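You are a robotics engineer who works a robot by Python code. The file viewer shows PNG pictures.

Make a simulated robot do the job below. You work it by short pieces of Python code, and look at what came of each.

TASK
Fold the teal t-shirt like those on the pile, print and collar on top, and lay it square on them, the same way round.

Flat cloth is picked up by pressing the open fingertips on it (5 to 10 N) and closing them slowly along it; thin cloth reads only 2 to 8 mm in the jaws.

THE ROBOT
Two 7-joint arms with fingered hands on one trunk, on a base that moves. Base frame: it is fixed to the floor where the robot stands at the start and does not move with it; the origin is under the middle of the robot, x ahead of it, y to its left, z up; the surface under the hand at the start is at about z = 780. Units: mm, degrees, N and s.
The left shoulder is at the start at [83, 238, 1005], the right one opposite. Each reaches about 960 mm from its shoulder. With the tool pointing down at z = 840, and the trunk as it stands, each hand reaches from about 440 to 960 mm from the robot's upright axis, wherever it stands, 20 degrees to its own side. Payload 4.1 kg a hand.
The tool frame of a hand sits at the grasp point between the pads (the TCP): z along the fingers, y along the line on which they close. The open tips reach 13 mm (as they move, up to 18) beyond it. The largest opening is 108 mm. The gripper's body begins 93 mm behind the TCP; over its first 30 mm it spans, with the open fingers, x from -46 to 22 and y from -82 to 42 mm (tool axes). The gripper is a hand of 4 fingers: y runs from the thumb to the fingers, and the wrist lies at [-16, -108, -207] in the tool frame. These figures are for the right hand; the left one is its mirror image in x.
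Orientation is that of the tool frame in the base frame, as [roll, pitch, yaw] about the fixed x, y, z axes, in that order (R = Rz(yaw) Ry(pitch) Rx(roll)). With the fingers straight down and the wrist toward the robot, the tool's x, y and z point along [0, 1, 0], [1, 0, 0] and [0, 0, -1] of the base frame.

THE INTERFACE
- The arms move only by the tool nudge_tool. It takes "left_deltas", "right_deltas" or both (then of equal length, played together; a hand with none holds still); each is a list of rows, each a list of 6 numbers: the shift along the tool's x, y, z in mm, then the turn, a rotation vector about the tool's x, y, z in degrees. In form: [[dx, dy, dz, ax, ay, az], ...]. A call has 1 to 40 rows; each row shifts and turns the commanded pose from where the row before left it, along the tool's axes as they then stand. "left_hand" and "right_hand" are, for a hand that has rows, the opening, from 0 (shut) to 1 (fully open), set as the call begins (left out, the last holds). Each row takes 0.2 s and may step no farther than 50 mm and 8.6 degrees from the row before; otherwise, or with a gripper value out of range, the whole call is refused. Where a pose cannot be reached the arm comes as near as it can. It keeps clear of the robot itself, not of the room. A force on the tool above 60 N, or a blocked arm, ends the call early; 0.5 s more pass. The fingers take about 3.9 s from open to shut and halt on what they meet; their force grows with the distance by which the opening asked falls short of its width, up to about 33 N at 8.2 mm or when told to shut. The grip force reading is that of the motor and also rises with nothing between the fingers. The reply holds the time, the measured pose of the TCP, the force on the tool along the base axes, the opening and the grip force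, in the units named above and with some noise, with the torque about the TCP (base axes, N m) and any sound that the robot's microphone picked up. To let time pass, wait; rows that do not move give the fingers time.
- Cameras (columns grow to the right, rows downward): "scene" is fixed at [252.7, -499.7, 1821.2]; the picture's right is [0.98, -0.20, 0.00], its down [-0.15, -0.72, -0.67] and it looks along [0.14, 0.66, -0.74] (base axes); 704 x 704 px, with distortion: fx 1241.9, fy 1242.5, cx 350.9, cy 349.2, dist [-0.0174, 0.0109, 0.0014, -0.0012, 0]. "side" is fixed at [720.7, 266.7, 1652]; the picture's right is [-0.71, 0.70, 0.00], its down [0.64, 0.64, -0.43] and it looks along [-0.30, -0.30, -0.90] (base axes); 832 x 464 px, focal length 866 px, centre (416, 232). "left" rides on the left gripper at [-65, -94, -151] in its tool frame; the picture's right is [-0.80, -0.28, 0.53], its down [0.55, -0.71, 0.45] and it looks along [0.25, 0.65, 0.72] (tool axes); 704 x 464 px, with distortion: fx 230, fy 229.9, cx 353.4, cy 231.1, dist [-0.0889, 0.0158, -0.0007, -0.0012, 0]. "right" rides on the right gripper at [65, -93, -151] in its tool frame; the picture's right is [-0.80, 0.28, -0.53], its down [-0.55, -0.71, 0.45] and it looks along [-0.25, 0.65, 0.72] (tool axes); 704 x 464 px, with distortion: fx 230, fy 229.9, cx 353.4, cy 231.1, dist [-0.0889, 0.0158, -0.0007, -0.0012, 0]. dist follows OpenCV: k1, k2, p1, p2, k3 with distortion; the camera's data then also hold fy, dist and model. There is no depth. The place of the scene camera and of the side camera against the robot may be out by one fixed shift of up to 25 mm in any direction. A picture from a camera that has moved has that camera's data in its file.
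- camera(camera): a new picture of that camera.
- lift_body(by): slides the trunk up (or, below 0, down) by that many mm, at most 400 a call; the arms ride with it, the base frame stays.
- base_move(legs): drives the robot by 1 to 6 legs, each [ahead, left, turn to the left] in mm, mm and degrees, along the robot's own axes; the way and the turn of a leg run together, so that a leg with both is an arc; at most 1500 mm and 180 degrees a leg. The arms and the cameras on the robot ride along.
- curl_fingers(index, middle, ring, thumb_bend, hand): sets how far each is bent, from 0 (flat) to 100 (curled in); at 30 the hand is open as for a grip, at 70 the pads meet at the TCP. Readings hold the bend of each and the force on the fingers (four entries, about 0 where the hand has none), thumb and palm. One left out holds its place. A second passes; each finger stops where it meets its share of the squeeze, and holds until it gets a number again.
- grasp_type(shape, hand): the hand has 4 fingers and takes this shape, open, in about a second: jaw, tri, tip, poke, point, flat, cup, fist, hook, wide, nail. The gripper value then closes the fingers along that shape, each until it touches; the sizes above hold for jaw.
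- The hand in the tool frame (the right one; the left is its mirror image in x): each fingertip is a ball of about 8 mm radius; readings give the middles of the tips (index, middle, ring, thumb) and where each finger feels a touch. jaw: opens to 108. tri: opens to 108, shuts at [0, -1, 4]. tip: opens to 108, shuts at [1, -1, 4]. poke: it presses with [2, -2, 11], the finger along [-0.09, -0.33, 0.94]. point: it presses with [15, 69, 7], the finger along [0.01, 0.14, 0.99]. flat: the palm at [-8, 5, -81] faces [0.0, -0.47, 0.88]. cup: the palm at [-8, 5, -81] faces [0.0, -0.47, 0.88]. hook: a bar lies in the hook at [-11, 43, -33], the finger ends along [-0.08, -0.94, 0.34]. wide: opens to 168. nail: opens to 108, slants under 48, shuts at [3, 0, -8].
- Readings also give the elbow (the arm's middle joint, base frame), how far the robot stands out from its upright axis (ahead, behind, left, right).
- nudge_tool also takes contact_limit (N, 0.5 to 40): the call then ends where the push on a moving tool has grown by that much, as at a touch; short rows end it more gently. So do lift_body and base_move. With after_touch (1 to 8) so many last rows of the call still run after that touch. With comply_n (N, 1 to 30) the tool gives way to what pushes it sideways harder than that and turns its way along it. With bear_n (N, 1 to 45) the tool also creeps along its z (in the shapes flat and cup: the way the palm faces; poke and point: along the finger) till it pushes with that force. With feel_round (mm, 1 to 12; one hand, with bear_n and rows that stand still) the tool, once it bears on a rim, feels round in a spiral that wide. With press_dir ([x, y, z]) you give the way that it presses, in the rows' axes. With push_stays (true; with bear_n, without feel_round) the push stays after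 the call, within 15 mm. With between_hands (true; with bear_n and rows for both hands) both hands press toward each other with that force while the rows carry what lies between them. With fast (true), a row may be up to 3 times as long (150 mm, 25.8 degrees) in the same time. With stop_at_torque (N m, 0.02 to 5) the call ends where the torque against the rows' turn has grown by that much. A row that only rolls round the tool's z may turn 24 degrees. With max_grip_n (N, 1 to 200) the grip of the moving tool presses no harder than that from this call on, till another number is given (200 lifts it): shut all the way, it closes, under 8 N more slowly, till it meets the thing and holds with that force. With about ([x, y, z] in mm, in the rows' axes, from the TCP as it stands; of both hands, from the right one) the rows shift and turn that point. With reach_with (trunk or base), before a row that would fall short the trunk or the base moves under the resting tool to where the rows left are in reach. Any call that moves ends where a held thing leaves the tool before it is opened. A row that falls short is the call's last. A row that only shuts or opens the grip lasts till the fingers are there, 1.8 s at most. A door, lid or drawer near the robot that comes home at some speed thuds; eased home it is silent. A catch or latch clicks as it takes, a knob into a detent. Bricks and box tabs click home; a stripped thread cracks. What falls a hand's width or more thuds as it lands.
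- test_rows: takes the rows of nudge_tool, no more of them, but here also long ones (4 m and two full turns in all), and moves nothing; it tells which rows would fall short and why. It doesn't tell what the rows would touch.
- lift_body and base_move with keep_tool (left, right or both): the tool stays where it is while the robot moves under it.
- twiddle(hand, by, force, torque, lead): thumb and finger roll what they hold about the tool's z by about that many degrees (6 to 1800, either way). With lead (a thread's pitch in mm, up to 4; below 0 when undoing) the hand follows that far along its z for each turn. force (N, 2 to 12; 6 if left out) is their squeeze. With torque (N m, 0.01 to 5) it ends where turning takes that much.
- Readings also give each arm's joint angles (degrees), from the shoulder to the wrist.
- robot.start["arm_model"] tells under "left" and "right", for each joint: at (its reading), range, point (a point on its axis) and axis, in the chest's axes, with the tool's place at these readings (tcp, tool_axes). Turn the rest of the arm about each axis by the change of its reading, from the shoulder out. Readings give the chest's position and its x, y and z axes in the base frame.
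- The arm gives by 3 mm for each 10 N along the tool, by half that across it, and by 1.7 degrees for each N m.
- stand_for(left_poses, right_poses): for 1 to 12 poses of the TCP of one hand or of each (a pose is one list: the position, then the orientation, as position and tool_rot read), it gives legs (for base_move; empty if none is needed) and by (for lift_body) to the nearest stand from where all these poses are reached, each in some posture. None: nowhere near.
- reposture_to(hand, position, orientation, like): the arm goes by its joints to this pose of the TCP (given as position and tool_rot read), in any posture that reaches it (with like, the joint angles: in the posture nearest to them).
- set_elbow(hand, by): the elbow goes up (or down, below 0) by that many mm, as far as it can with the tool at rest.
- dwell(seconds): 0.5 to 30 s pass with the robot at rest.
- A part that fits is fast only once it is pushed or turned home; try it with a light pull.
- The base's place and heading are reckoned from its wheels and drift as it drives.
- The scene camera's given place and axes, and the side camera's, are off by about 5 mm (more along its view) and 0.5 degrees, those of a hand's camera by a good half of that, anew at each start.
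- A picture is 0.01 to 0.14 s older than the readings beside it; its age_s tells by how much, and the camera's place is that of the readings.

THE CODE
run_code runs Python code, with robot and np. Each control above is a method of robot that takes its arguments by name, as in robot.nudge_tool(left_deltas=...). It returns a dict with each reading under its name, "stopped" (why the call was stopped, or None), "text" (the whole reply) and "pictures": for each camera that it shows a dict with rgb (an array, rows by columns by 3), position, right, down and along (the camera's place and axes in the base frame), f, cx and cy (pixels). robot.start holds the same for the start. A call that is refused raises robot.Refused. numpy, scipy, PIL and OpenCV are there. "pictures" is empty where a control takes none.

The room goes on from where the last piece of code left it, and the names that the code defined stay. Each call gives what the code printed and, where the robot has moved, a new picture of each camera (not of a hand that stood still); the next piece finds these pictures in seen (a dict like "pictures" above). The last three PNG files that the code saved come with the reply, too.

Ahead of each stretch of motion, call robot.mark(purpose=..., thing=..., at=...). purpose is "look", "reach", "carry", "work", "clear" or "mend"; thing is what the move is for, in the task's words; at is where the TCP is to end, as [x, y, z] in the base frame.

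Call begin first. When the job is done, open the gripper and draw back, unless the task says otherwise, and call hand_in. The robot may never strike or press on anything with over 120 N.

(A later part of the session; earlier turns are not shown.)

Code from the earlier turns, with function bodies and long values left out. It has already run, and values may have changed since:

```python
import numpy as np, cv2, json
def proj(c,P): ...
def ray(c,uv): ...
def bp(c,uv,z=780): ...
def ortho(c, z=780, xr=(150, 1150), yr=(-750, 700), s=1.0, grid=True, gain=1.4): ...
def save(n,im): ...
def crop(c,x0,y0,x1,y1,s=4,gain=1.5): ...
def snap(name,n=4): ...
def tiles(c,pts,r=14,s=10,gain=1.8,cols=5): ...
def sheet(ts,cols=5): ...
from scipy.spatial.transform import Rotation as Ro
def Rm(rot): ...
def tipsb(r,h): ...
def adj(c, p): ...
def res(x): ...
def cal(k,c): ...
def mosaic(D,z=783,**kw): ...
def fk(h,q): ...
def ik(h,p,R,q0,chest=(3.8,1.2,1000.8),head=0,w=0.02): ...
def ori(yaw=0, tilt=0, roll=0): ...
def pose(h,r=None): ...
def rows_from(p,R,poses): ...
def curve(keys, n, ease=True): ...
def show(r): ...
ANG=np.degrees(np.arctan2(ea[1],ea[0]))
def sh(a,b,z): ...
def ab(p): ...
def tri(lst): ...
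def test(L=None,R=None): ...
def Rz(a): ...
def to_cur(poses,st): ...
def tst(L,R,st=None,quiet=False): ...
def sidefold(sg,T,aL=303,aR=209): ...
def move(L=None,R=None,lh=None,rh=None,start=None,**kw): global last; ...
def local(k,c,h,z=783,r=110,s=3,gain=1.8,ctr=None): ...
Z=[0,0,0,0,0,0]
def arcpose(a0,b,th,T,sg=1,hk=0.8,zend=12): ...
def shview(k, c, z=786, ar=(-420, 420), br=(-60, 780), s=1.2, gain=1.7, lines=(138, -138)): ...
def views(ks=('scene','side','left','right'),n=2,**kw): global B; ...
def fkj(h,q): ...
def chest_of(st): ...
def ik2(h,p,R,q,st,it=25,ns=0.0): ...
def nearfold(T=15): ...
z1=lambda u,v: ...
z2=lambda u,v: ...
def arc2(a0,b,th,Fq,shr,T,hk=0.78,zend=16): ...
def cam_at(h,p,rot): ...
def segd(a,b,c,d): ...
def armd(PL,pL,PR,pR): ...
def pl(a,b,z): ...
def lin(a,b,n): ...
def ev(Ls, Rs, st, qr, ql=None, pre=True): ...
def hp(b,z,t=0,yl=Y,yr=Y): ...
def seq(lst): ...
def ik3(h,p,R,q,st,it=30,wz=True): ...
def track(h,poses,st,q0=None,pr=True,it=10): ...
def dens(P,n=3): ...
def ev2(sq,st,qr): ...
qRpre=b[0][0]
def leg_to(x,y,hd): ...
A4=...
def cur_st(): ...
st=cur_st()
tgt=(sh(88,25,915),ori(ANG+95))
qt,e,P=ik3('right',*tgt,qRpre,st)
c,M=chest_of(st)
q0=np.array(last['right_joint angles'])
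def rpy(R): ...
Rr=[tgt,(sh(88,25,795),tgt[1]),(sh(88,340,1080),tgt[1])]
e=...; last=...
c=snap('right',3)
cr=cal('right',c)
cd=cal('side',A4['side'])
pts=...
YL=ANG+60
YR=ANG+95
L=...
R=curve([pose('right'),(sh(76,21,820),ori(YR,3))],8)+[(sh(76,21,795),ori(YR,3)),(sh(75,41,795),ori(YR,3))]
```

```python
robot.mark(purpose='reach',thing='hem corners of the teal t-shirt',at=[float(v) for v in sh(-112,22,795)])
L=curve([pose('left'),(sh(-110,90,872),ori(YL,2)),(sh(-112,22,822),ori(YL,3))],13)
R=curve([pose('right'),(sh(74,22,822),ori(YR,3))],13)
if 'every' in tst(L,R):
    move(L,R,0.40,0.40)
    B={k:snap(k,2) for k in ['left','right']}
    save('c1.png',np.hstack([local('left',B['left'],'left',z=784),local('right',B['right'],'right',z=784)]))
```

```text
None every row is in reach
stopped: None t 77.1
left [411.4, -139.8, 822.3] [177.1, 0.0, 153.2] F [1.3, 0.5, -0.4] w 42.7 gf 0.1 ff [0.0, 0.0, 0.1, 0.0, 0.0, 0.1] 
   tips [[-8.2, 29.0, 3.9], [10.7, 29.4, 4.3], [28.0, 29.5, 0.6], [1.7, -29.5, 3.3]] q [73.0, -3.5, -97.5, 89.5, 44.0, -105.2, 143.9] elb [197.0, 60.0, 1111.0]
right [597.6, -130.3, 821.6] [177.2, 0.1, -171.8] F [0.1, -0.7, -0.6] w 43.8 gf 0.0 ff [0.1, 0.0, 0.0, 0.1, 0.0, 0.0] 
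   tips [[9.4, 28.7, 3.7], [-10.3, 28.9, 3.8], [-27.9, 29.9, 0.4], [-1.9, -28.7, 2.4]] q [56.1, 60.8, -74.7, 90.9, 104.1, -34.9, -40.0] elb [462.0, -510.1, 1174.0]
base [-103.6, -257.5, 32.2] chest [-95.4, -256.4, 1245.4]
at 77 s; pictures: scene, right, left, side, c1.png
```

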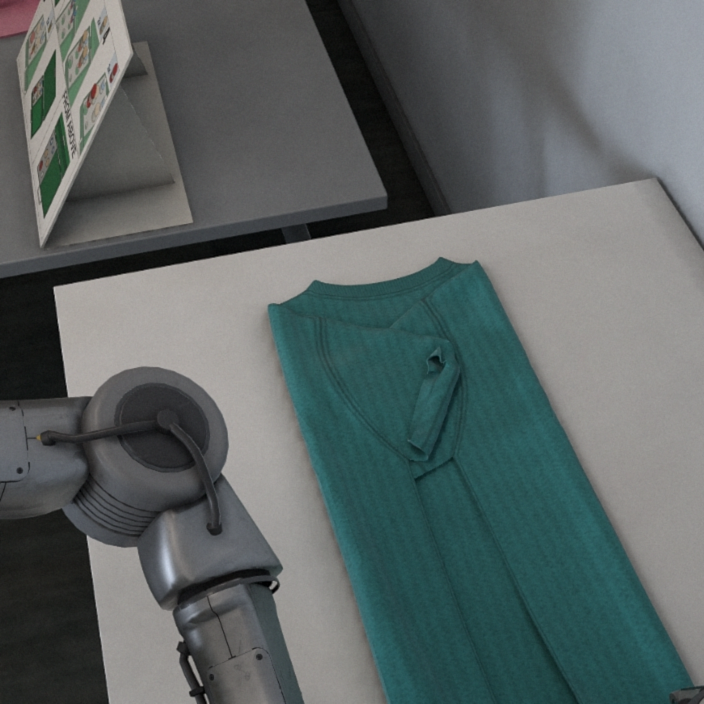

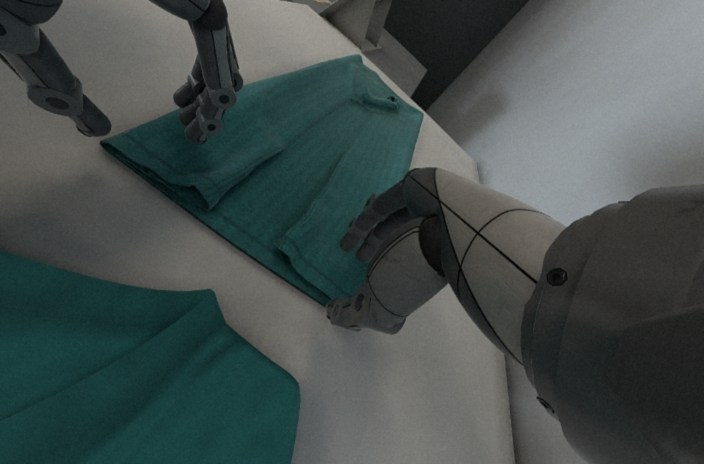

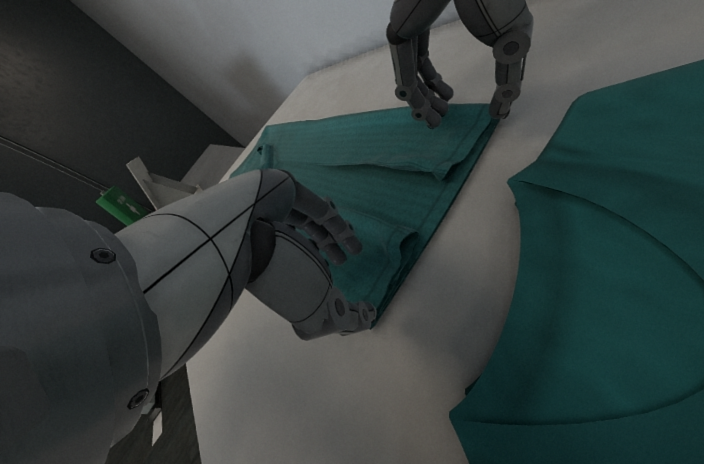

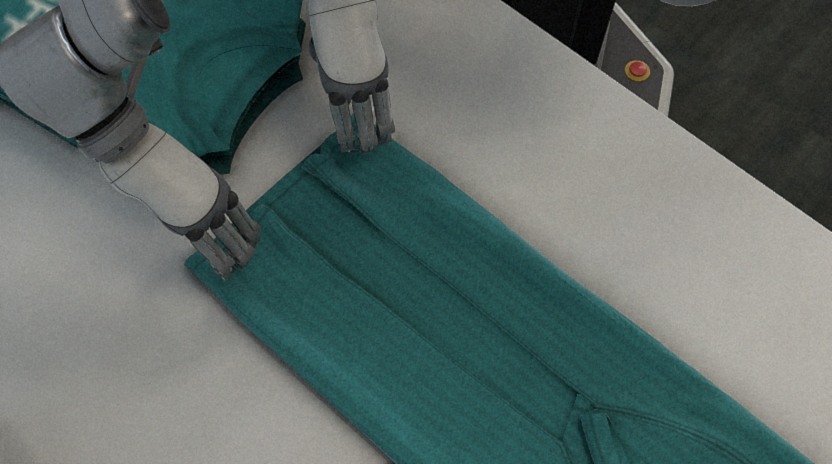

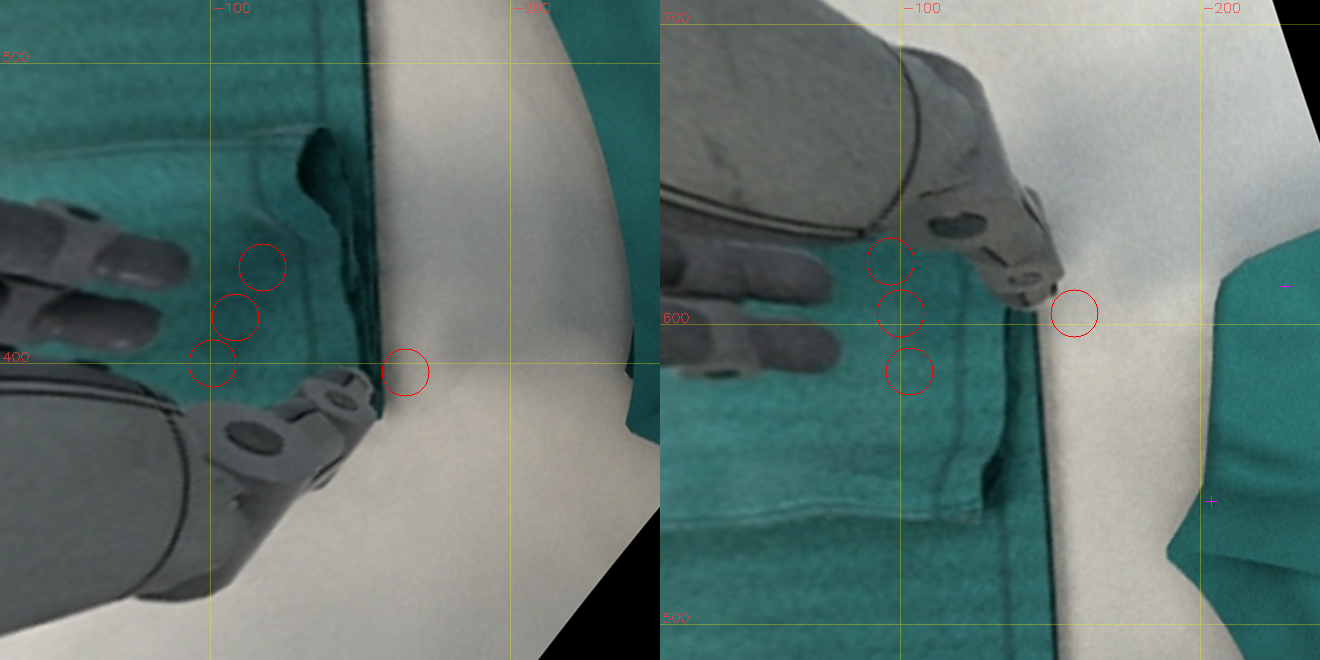

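```python
robot.mark(purpose='work',thing='pinch up the hem of the teal t-shirt',at=[float(v) for v in sh(-102,39,795)])
d=[[0,-0.5,9,0,0,0],[0,-0.4,8,0,0,0]]+[Z]*6
last=robot.nudge_tool(left_deltas=d,right_deltas=d,bear_n=8);show(last)
print(tipsb(last,'left'),tipsb(last,'right'))
if last['stopped'] is None:
    rows=[[0,2.5,0.1,0,0,0]]*8+[Z]*3
    last=robot.nudge_tool(left_deltas=rows,right_deltas=rows,left_hand=0,right_hand=0,bear_n=8);show(last)
B={k:snap(k,2) for k in ['right','left']}
save('c1.png',np.vstack([np.hstack([crop(B['left'],290,200,470,360,5,2.6),crop(B['right'],240,200,420,360,5,2.6)]),np.hstack([crop(B['right'],70,80,250,240,5,2.6),crop(B['left'],350,60,530,220,5,2.6)])]))
```

```text
stopped: None t 79.2
left [411.8, -139.3, 795.2] [176.7, 0.0, 153.2] F [-0.1, 1.6, 6.1] w 43.4 gf 0.1 ff [0.0, 0.0, 0.0, 0.1, 0.0, 0.0] 
   tips [[-8.7, 28.3, 4.4], [8.7, 29.1, 4.2], [28.0, 29.5, 0.6], [1.7, -29.5, 3.3]] q [70.8, -4.9, -99.9, 85.6, 42.0, -102.6, 143.5] elb [191.0, 53.0, 1096.0]
right [597.8, -129.4, 794.9] [177.0, 0.2, -171.9] F [0.3, -1.1, 8.6] w 40.2 gf 0.0 ff [0.1, 0.0, 0.1, 0.0, 4.8, 0.0] 
   tips [[8.9, 28.8, 4.8], [-9.2, 29.7, 4.1], [-27.9, 29.9, 0.4], [-1.9, -29.1, 4.7]] q [53.8, 58.1, -73.8, 87.3, 104.3, -34.3, -42.9] elb [459.0, -502.0, 1154.0]
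base [-103.6, -257.5, 32.2] chest [-97.4, -257.0, 1245.5]
[[ 432.4 -117.8  792.4]
 [ 417.2 -109.2  792.7]
 [ 400.1 -100.4  796.3]
 [ 397.1 -164.7  790.2]] [[ 584.9 -101.9  791.6]
 [ 602.7  -98.5  792.4]
 [ 621.2  -95.9  796.2]
 [ 603.8 -157.7  788.7]]
stopped: None t 82.4
left [421.0, -122.0, 796.4] [177.0, 0.1, 153.1] F [1.9, -0.8, 7.2] w 0.0 gf 33.2 ff [0.0, 0.0, 0.0, 0.0, 0.1, 0.0] 
   tips [[-8.4, 3.4, 5.3], [10.4, 3.5, 3.9], [27.1, -0.3, 1.1], [-0.8, -7.5, 3.0]] q [71.0, -2.9, -99.5, 85.5, 41.5, -101.1, 141.8] elb [190.0, 65.0, 1099.0]
right [595.0, -109.3, 794.8] [177.0, 0.3, -171.9] F [-1.2, -1.3, 8.5] w 2.1 gf 33.1 ff [0.0, 0.0, 0.0, 0.0, 0.0, 0.0] 
   tips [[11.0, 7.3, 2.9], [-9.9, 9.3, 4.6], [-27.6, 6.8, 1.3], [1.2, -8.0, 3.4]] q [54.9, 56.0, -74.5, 86.5, 102.3, -33.9, -40.3] elb [461.0, -487.0, 1151.0]
base [-103.6, -257.5, 32.2] chest [-97.4, -257.2, 1245.4]
at 83 s; pictures: scene, right, left, side, c1.png
```

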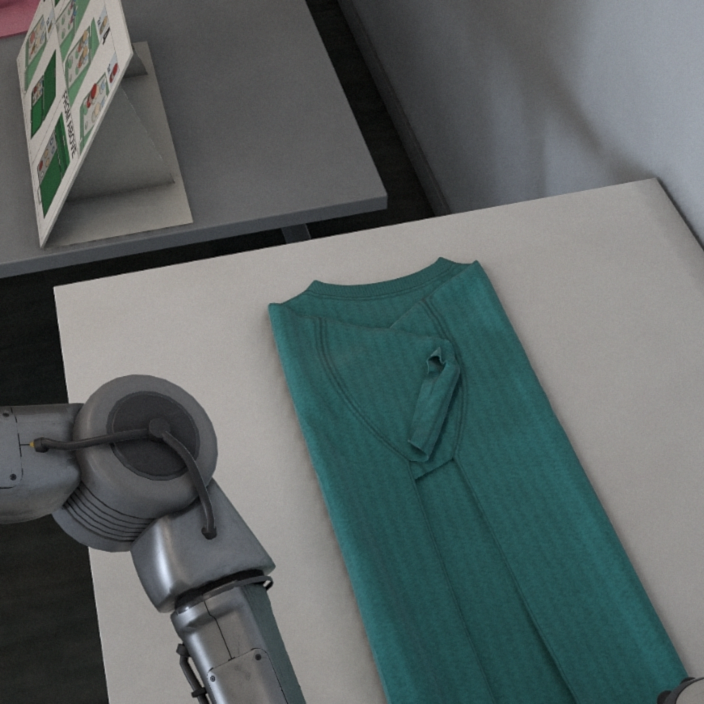

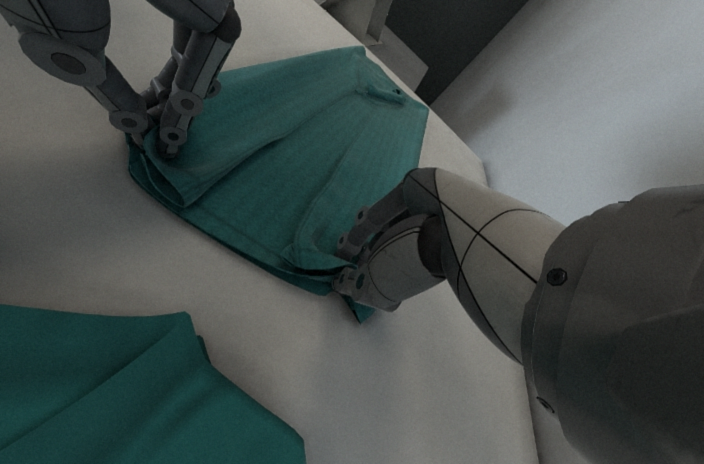

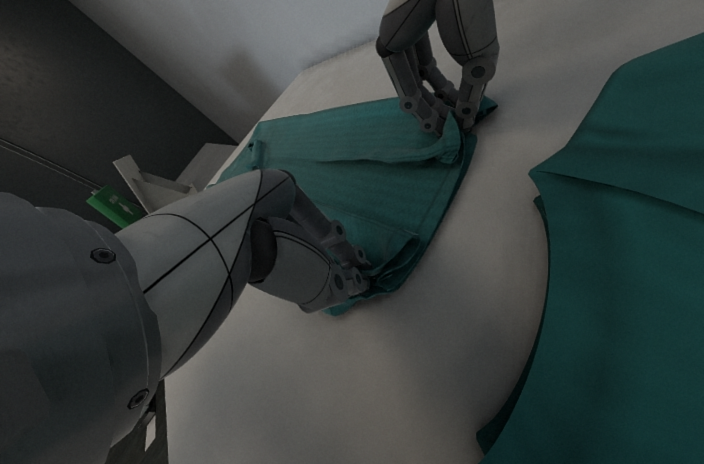

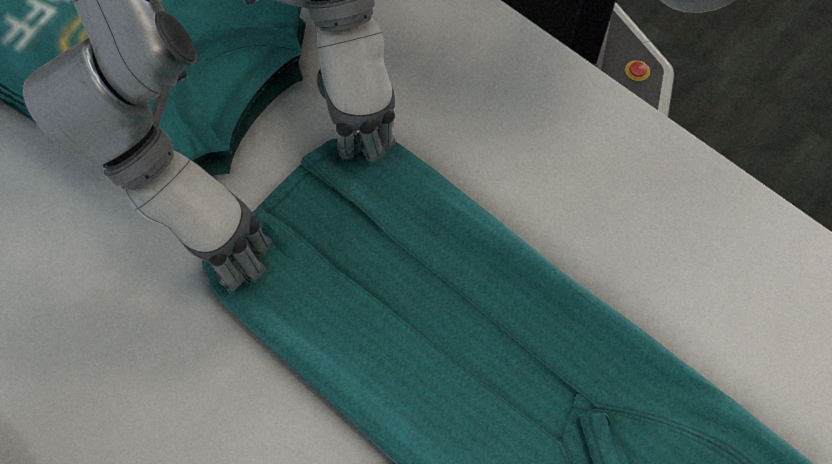

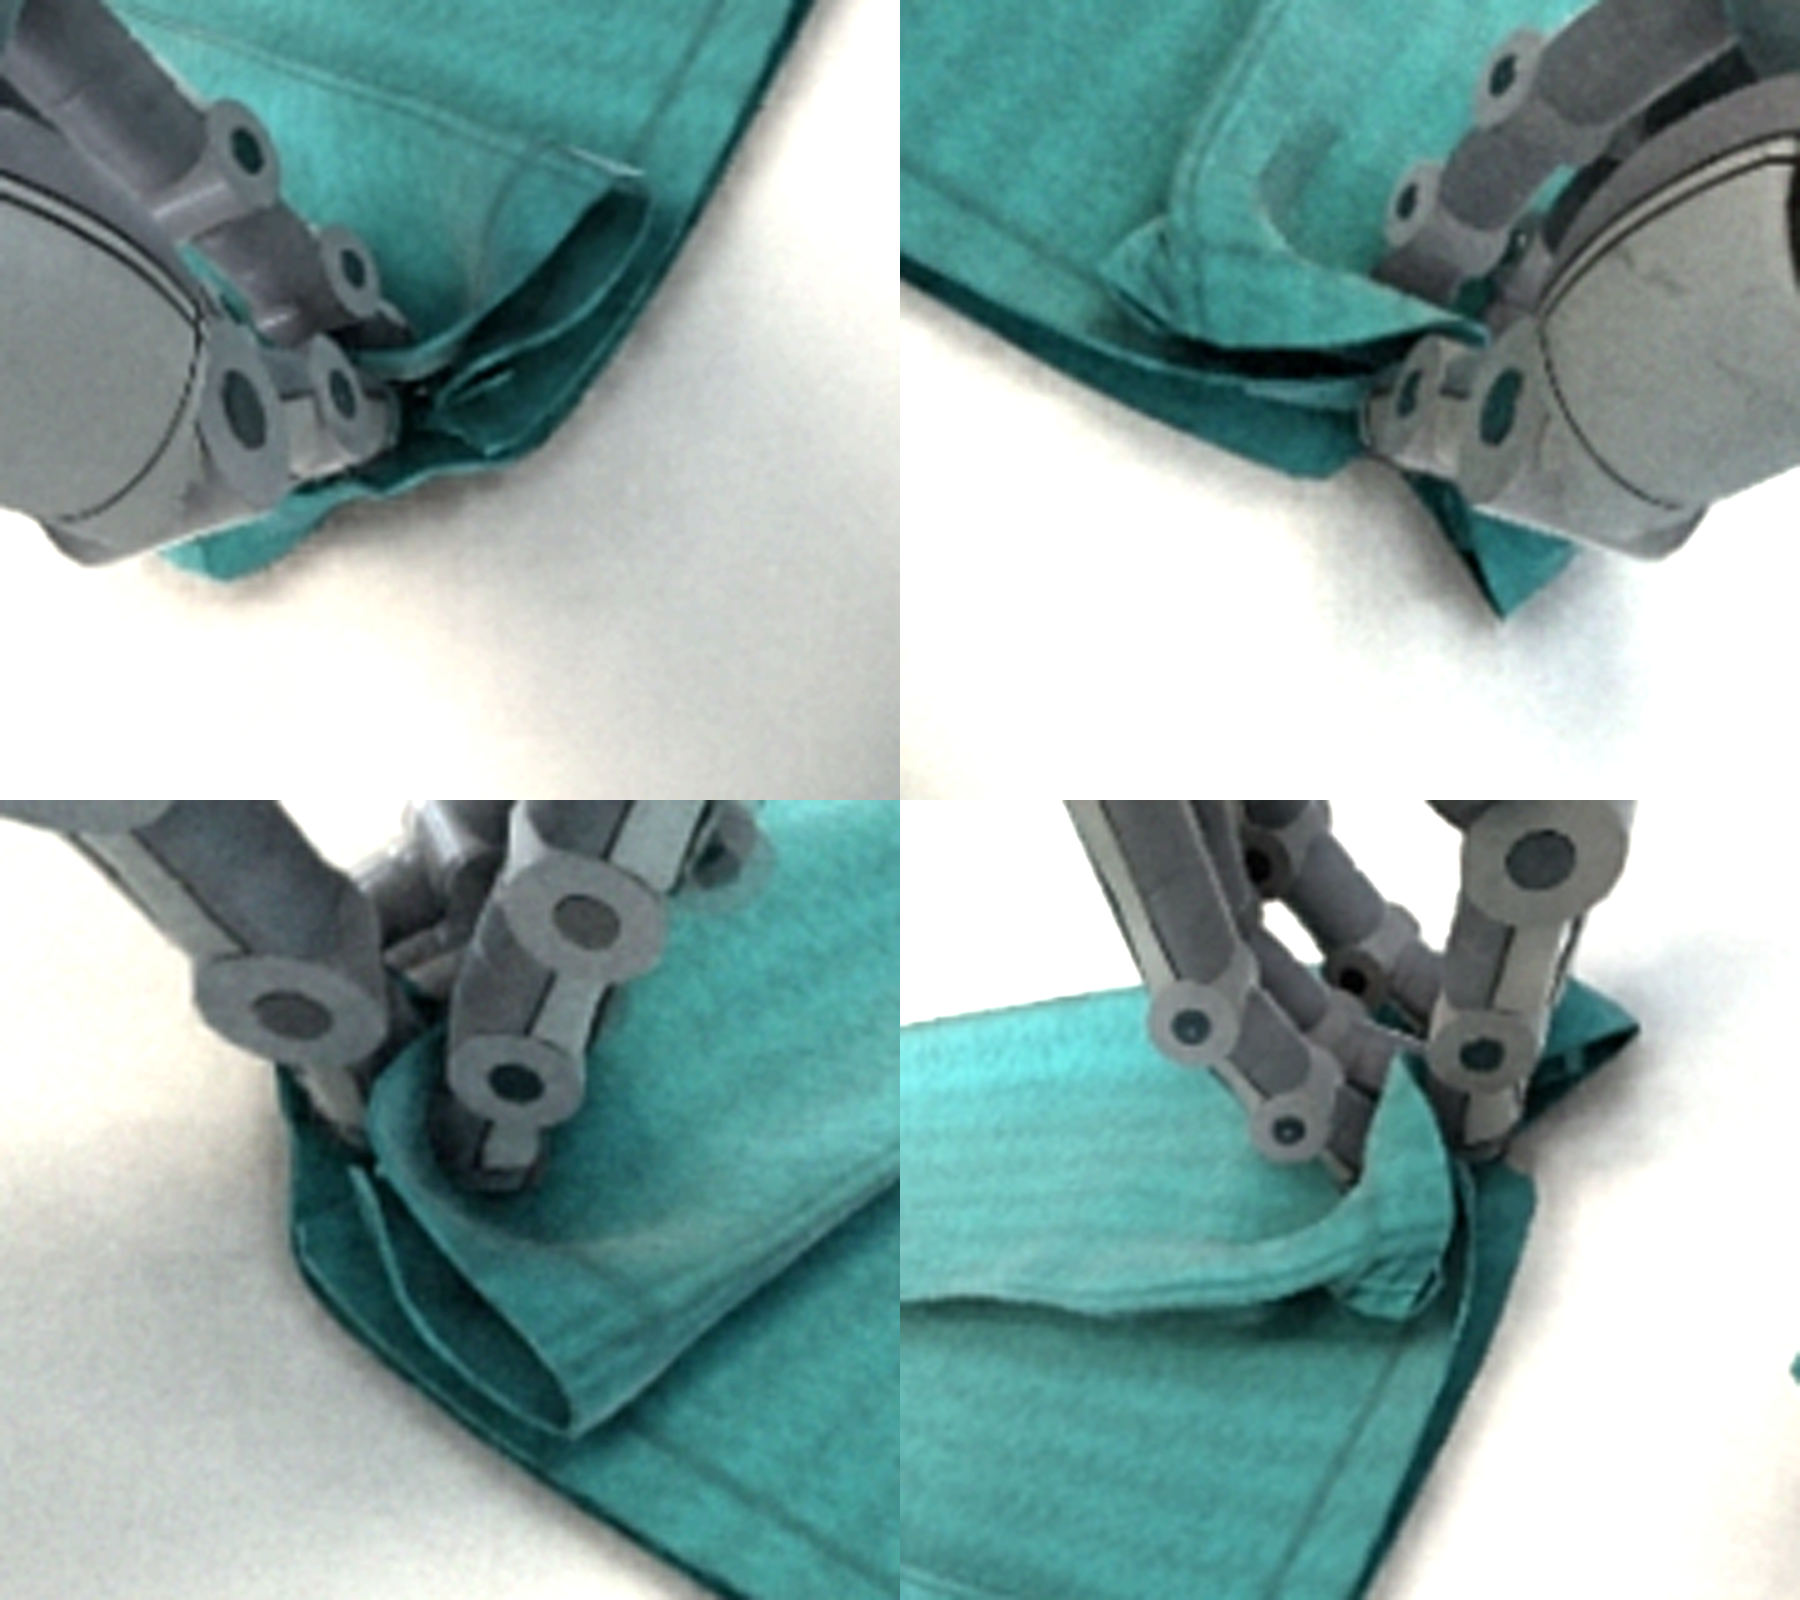

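```python
aL0,bL0=ab(last['left_position']);aR0,bR0=ab(last['right_position']);print(aL0,bL0,aR0,bR0)
robot.mark(purpose='work',thing='fold the hem of the teal t-shirt up to the collar',at=[float(v) for v in sh(aL0,640,820)])
L=curve([pose('left'),(sh(aL0,55,825),ori(YL,2)),(sh(aL0,95,868),ori(YL,0))],6)
R=curve([pose('right'),(sh(aR0,57,825),ori(YR,2)),(sh(aR0,97,868),ori(YR,0))],6)
move(L,R)
B={k:snap(k,2) for k in ['right','left']}
save('c1.png',np.hstack([crop(B['right'],60,80,420,400,2.6,2.6),crop(B['left'],270,60,630,380,2.6,2.6)]))
```

```text
-101.92738192758154 39.13073830262725 72.50557486949361 42.360844033050185
stopped: None t 85.9
left [418.3, -64.7, 864.3] [179.9, 0.1, 152.9] F [3.1, -0.1, -0.6] w 0.0 gf 33.4 ff [0.1, 0.1, 0.0, 0.0, 0.0, 0.0] 
   tips [[-10.2, 3.9, 5.9], [13.3, -1.4, 1.0], [28.0, -2.1, -0.1], [-1.6, -2.8, 1.9]] q [74.6, 8.8, -92.4, 99.2, 45.1, -104.2, 138.8] elb [183.0, 138.0, 1138.0]
right [591.7, -54.8, 863.2] [-179.8, -0.4, -172.1] F [-0.9, -2.0, -1.9] w 0.0 gf 33.3 ff [0.0, 0.0, 0.0, 0.0, 0.0, 0.1] 
   tips [[8.8, 7.7, 3.6], [-8.1, 10.0, 4.7], [-27.2, 2.4, 0.3], [1.2, -8.0, 3.4]] q [63.8, 54.4, -76.2, 89.3, 97.1, -39.7, -26.6] elb [476.0, -452.0, 1187.0]
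base [-103.6, -257.5, 32.2] chest [-95.2, -255.7, 1244.3]
at 86 s; pictures: scene, right, left, side, c1.png
```

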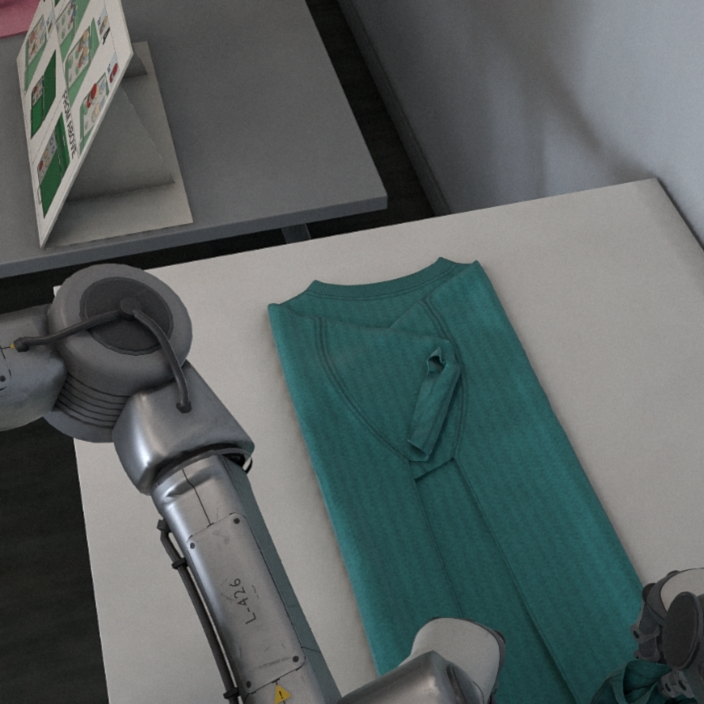

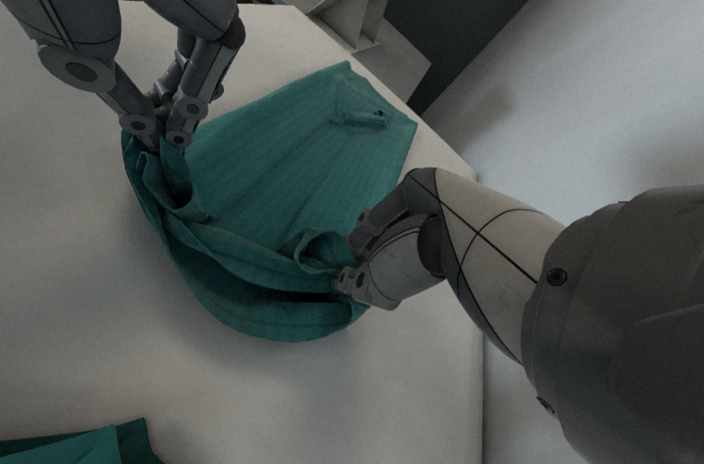

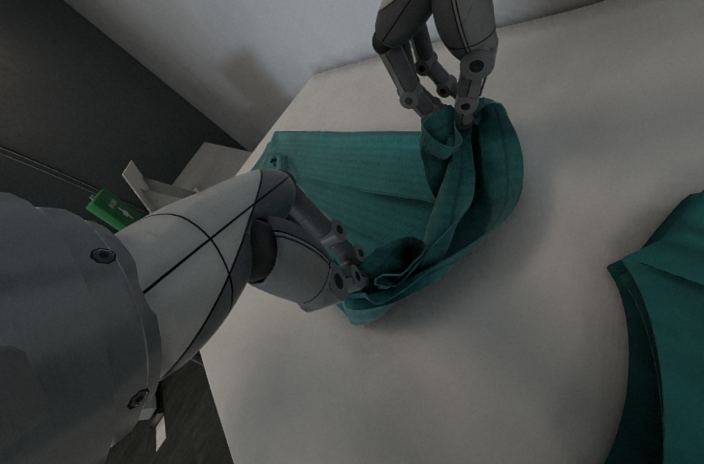

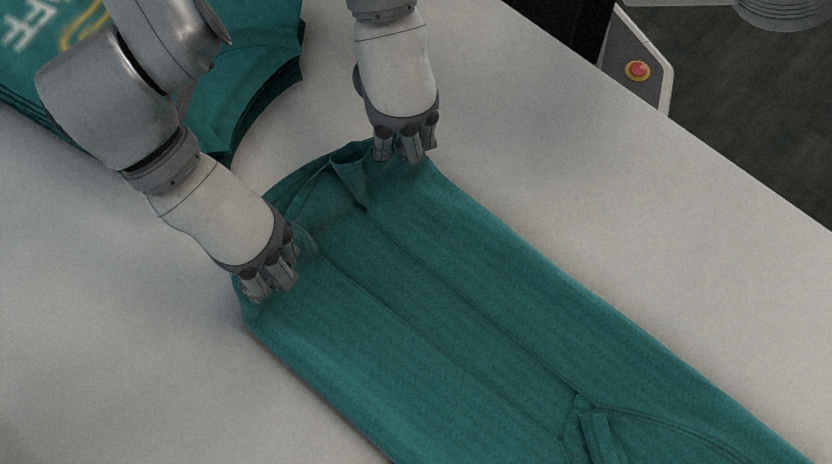

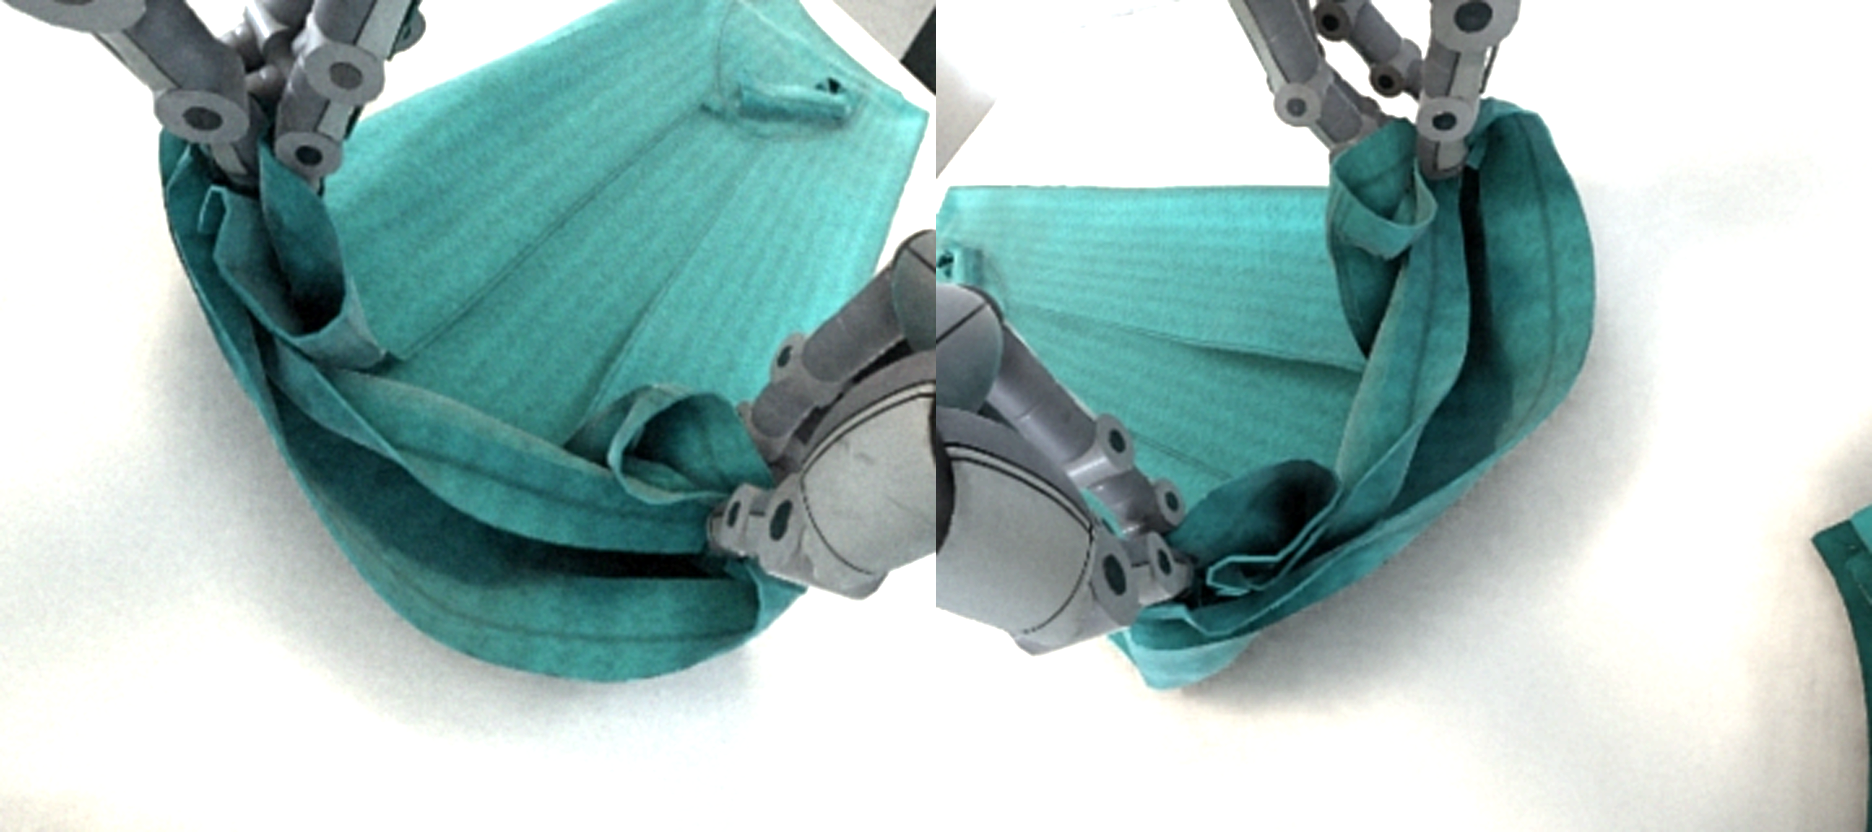

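```python
L=curve([pose('left'),(sh(aL0-3,220,975),ori(YL+3,-3)),(sh(aL0-5,352,1076),ori(YL+6,-6))],14)
R=curve([pose('right'),(sh(aR0,222,975),ori(YR-2,-3)),(sh(aR0,355,1076),ori(YR-4,-6))],14)
if 'every' in tst(L,R):
    move(L,R)
B={k:snap(k,2) for k in ['right','left']}
save('c1.png',np.hstack([crop(B['right'],60,80,420,400,2.6,2.6),crop(B['left'],270,60,630,380,2.6,2.6)]))
```

```text
None every row is in reach
stopped: None t 90.2
left [398.9, 190.1, 1076.7] [-173.9, -0.1, 159.3] F [1.1, 1.5, 0.3] w 0.0 gf 33.2 ff [0.0, 0.0, 0.1, 0.1, 0.0, 0.0] 
   tips [[-10.2, 3.9, 5.9], [13.3, -1.4, 1.0], [28.0, -2.1, -0.1], [-1.6, -2.8, 1.9]] q [89.2, 46.5, -80.6, 110.9, 67.8, -96.9, 119.1] elb [65.0, 305.0, 1313.0]
right [577.1, 205.6, 1076.6] [-173.8, 0.3, -175.8] F [-0.4, 0.1, -1.4] w 0.0 gf 33.1 ff [0.1, 0.0, 0.0, 0.1, 0.0, 0.1] 
   tips [[9.3, 7.3, 3.9], [-8.1, 10.0, 4.7], [-27.2, 2.4, 0.3], [1.2, -8.0, 3.4]] q [93.5, 17.8, -71.6, 40.0, 102.8, -64.5, -23.7] elb [405.1, -170.0, 1291.0]
base [-103.6, -257.5, 32.2] chest [-95.8, -252.9, 1244.3]
at 90 s; pictures: scene, right, left, side, c1.png
```

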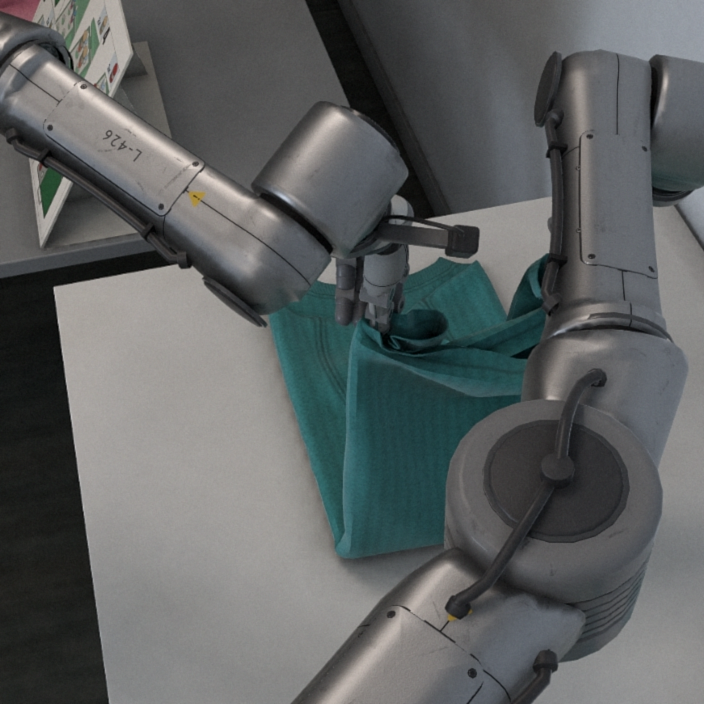

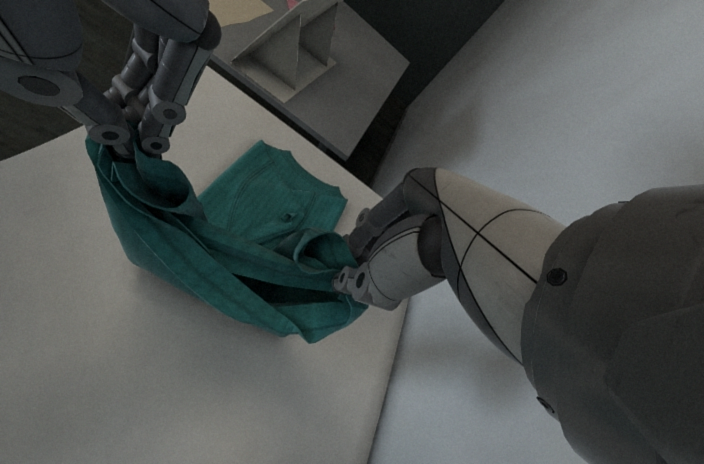

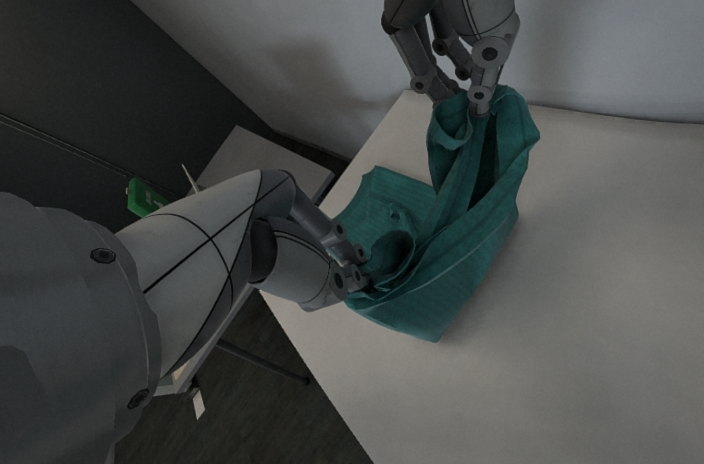

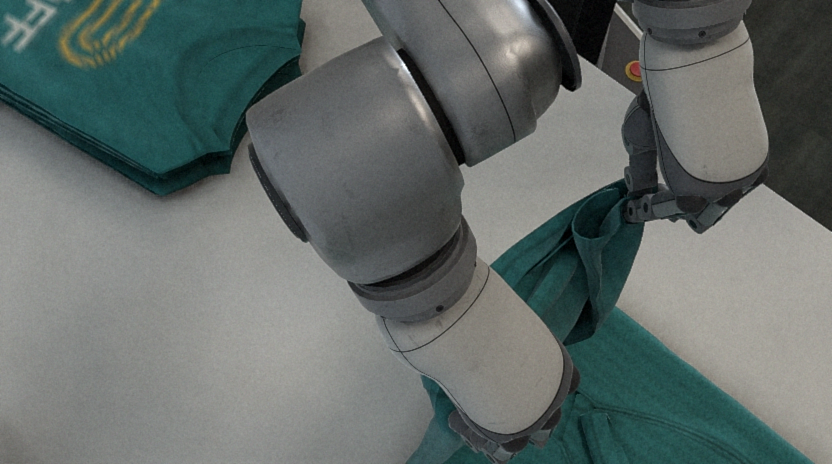

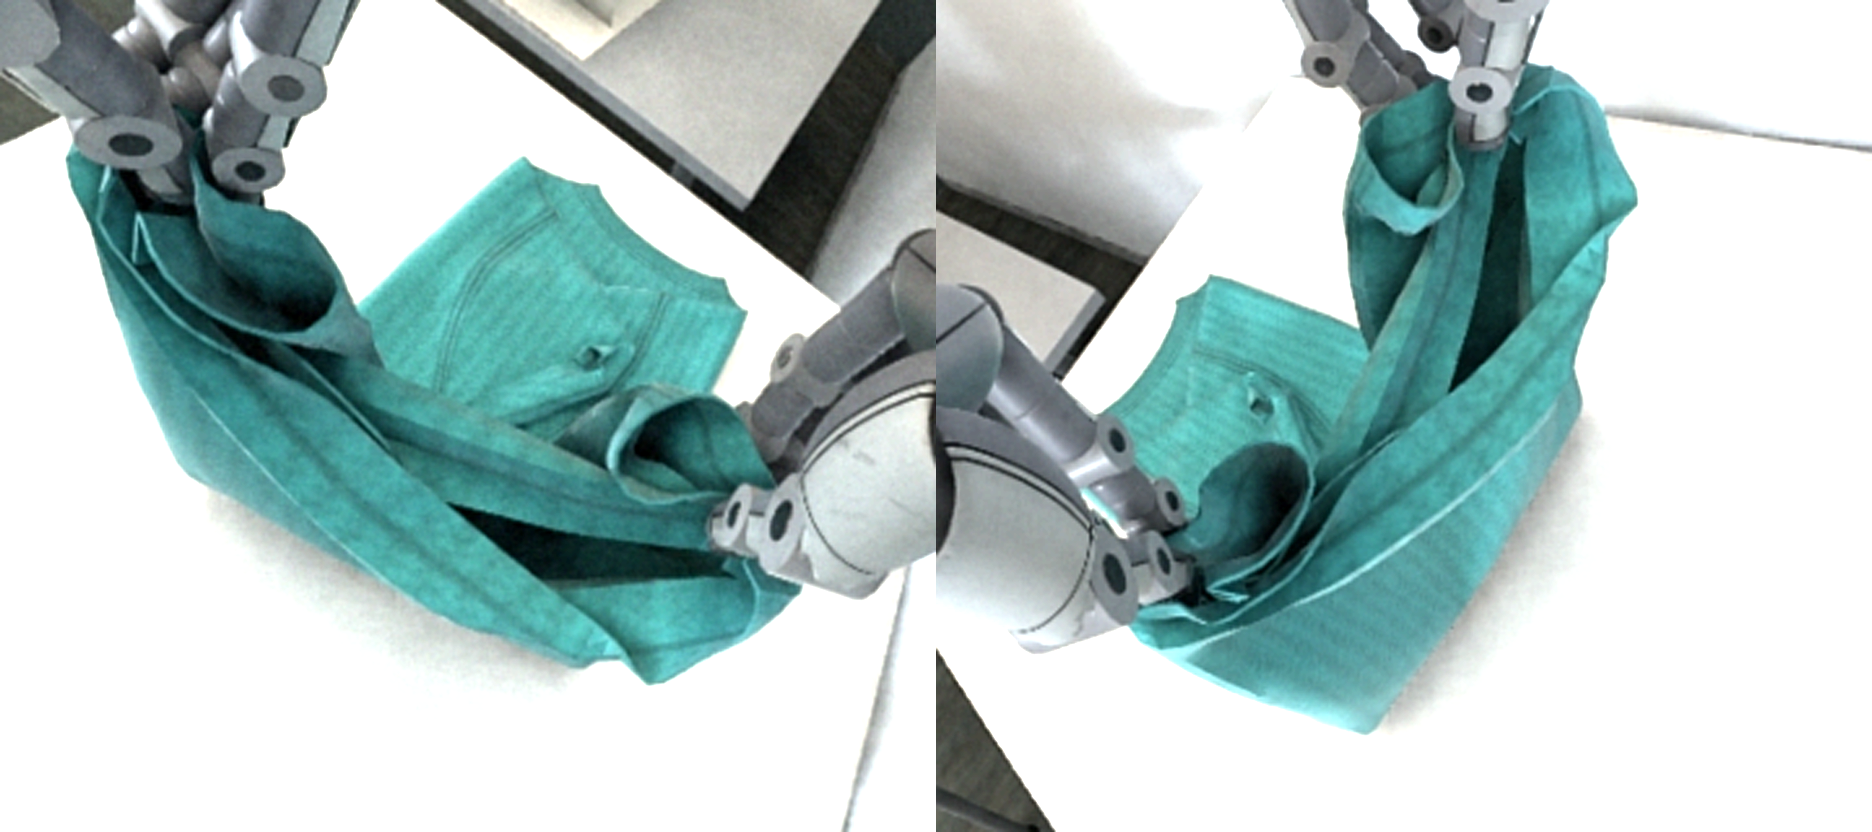

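```python
cs=cal('scene',seen['scene']);print('fold near corner',ab(bp(cs,[(338,556)],790)[0]),ab(bp(cs,[(440,547)],790)[0]))
SB=(-70,40,45,245)
print(leg_to(*SB[:3]))
pL0=pose('left');pR0=pose('right')
sts=[tuple(np.array(cur_st())+(np.array(SB)-cur_st())*u) for u in np.linspace(0,1,5)]
a2=track('left',[pL0]*5,sts);b2=track('right',[pR0]*5,sts)
robot.mark(purpose='work',thing='fold the hem of the teal t-shirt up to the collar',at=[float(v) for v in pL0[0]])
last=robot.base_move(legs=[leg_to(*SB[:3])],keep_tool='both');show(last)
```

```text
fold near corner [-147.1  318.7] [-49.6 303.4]
[212.30448430649653, 211.98052925597415, 12.799999999999997]
   l [ 399.  190. 1077.] [ 96.  47. -90. 110.  72. -89. 121.] err 0 mg 26 elb [  67.  296. 1353.]
   l [ 399.  190. 1077.] [105.  37. -96. 112.  78. -86. 130.] err 0 mg 29 elb [  98.  324. 1390.]
   l [ 399.  190. 1077.] [112.  27. -97. 112.  83. -84. 138.] err 0 mg 31 elb [ 127.  342. 1418.]
   l [ 399.  190. 1077.] [118.  16. -96. 109.  89. -83. 143.] err 0 mg 29 elb [ 150.  354. 1435.]
   l [ 399.  190. 1077.] [124.   5. -93. 105.  94. -82. 146.] err 0 mg 26 elb [ 165.  361. 1444.]
   r [ 577.  206. 1077.] [ 94.  13. -70.  31. 103. -66. -29.] err 0 mg 29 elb [ 386. -149. 1288.]
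   r [ 577.  206. 1077.] [ 88.  40. -75.  73. 100. -59.  -9.] err 0 mg 56 elb [ 481. -202. 1298.]
   r [ 577.  206. 1077.] [ 84.  57. -76.  94.  98. -56.  -3.] err 0 mg 50 elb [ 513. -211. 1309.]
   r [ 577.  206. 1077.] [ 80.  74. -76. 109.  98. -54.  -1.] err 0 mg 35 elb [ 521. -212. 1323.]
   r [ 577.  206. 1077.] [ 76.  90. -75. 120. 101. -50.  -4.] err 0 mg 24 elb [ 507. -207. 1342.]
stopped: None t 97.7
left [403.2, 188.5, 1076.4] [-173.8, 0.0, 159.2] F [1.9, 0.9, -0.4] w 0.0 gf 33.0 ff [0.0, 0.0, 0.0, 0.1, 0.0, 0.0] 
   tips [[-10.2, 3.9, 5.9], [13.3, -1.4, 1.0], [28.0, -2.1, -0.1], [-1.6, -2.8, 1.9]] q [102.3, 2.4, -75.5, 105.2, 77.8, -108.6, 144.9] elb [189.0, 416.0, 1314.0]
right [580.4, 202.1, 1075.9] [-174.1, 0.2, -175.6] F [-0.1, -0.7, -1.3] w 0.0 gf 32.8 ff [0.0, 0.0, 0.0, 0.1, 0.0, 0.0] 
   tips [[9.3, 7.3, 3.9], [-8.1, 10.0, 4.7], [-27.2, 2.4, 0.3], [1.2, -8.0, 3.4]] q [77.7, 91.1, -76.6, 121.2, 101.5, -49.5, -4.2] elb [507.0, -212.0, 1347.0]
base [-64.2, 40.9, 44.9] chest [-59.7, 43.4, 1245.2]
at 98 s; pictures: scene, right, left, side
```

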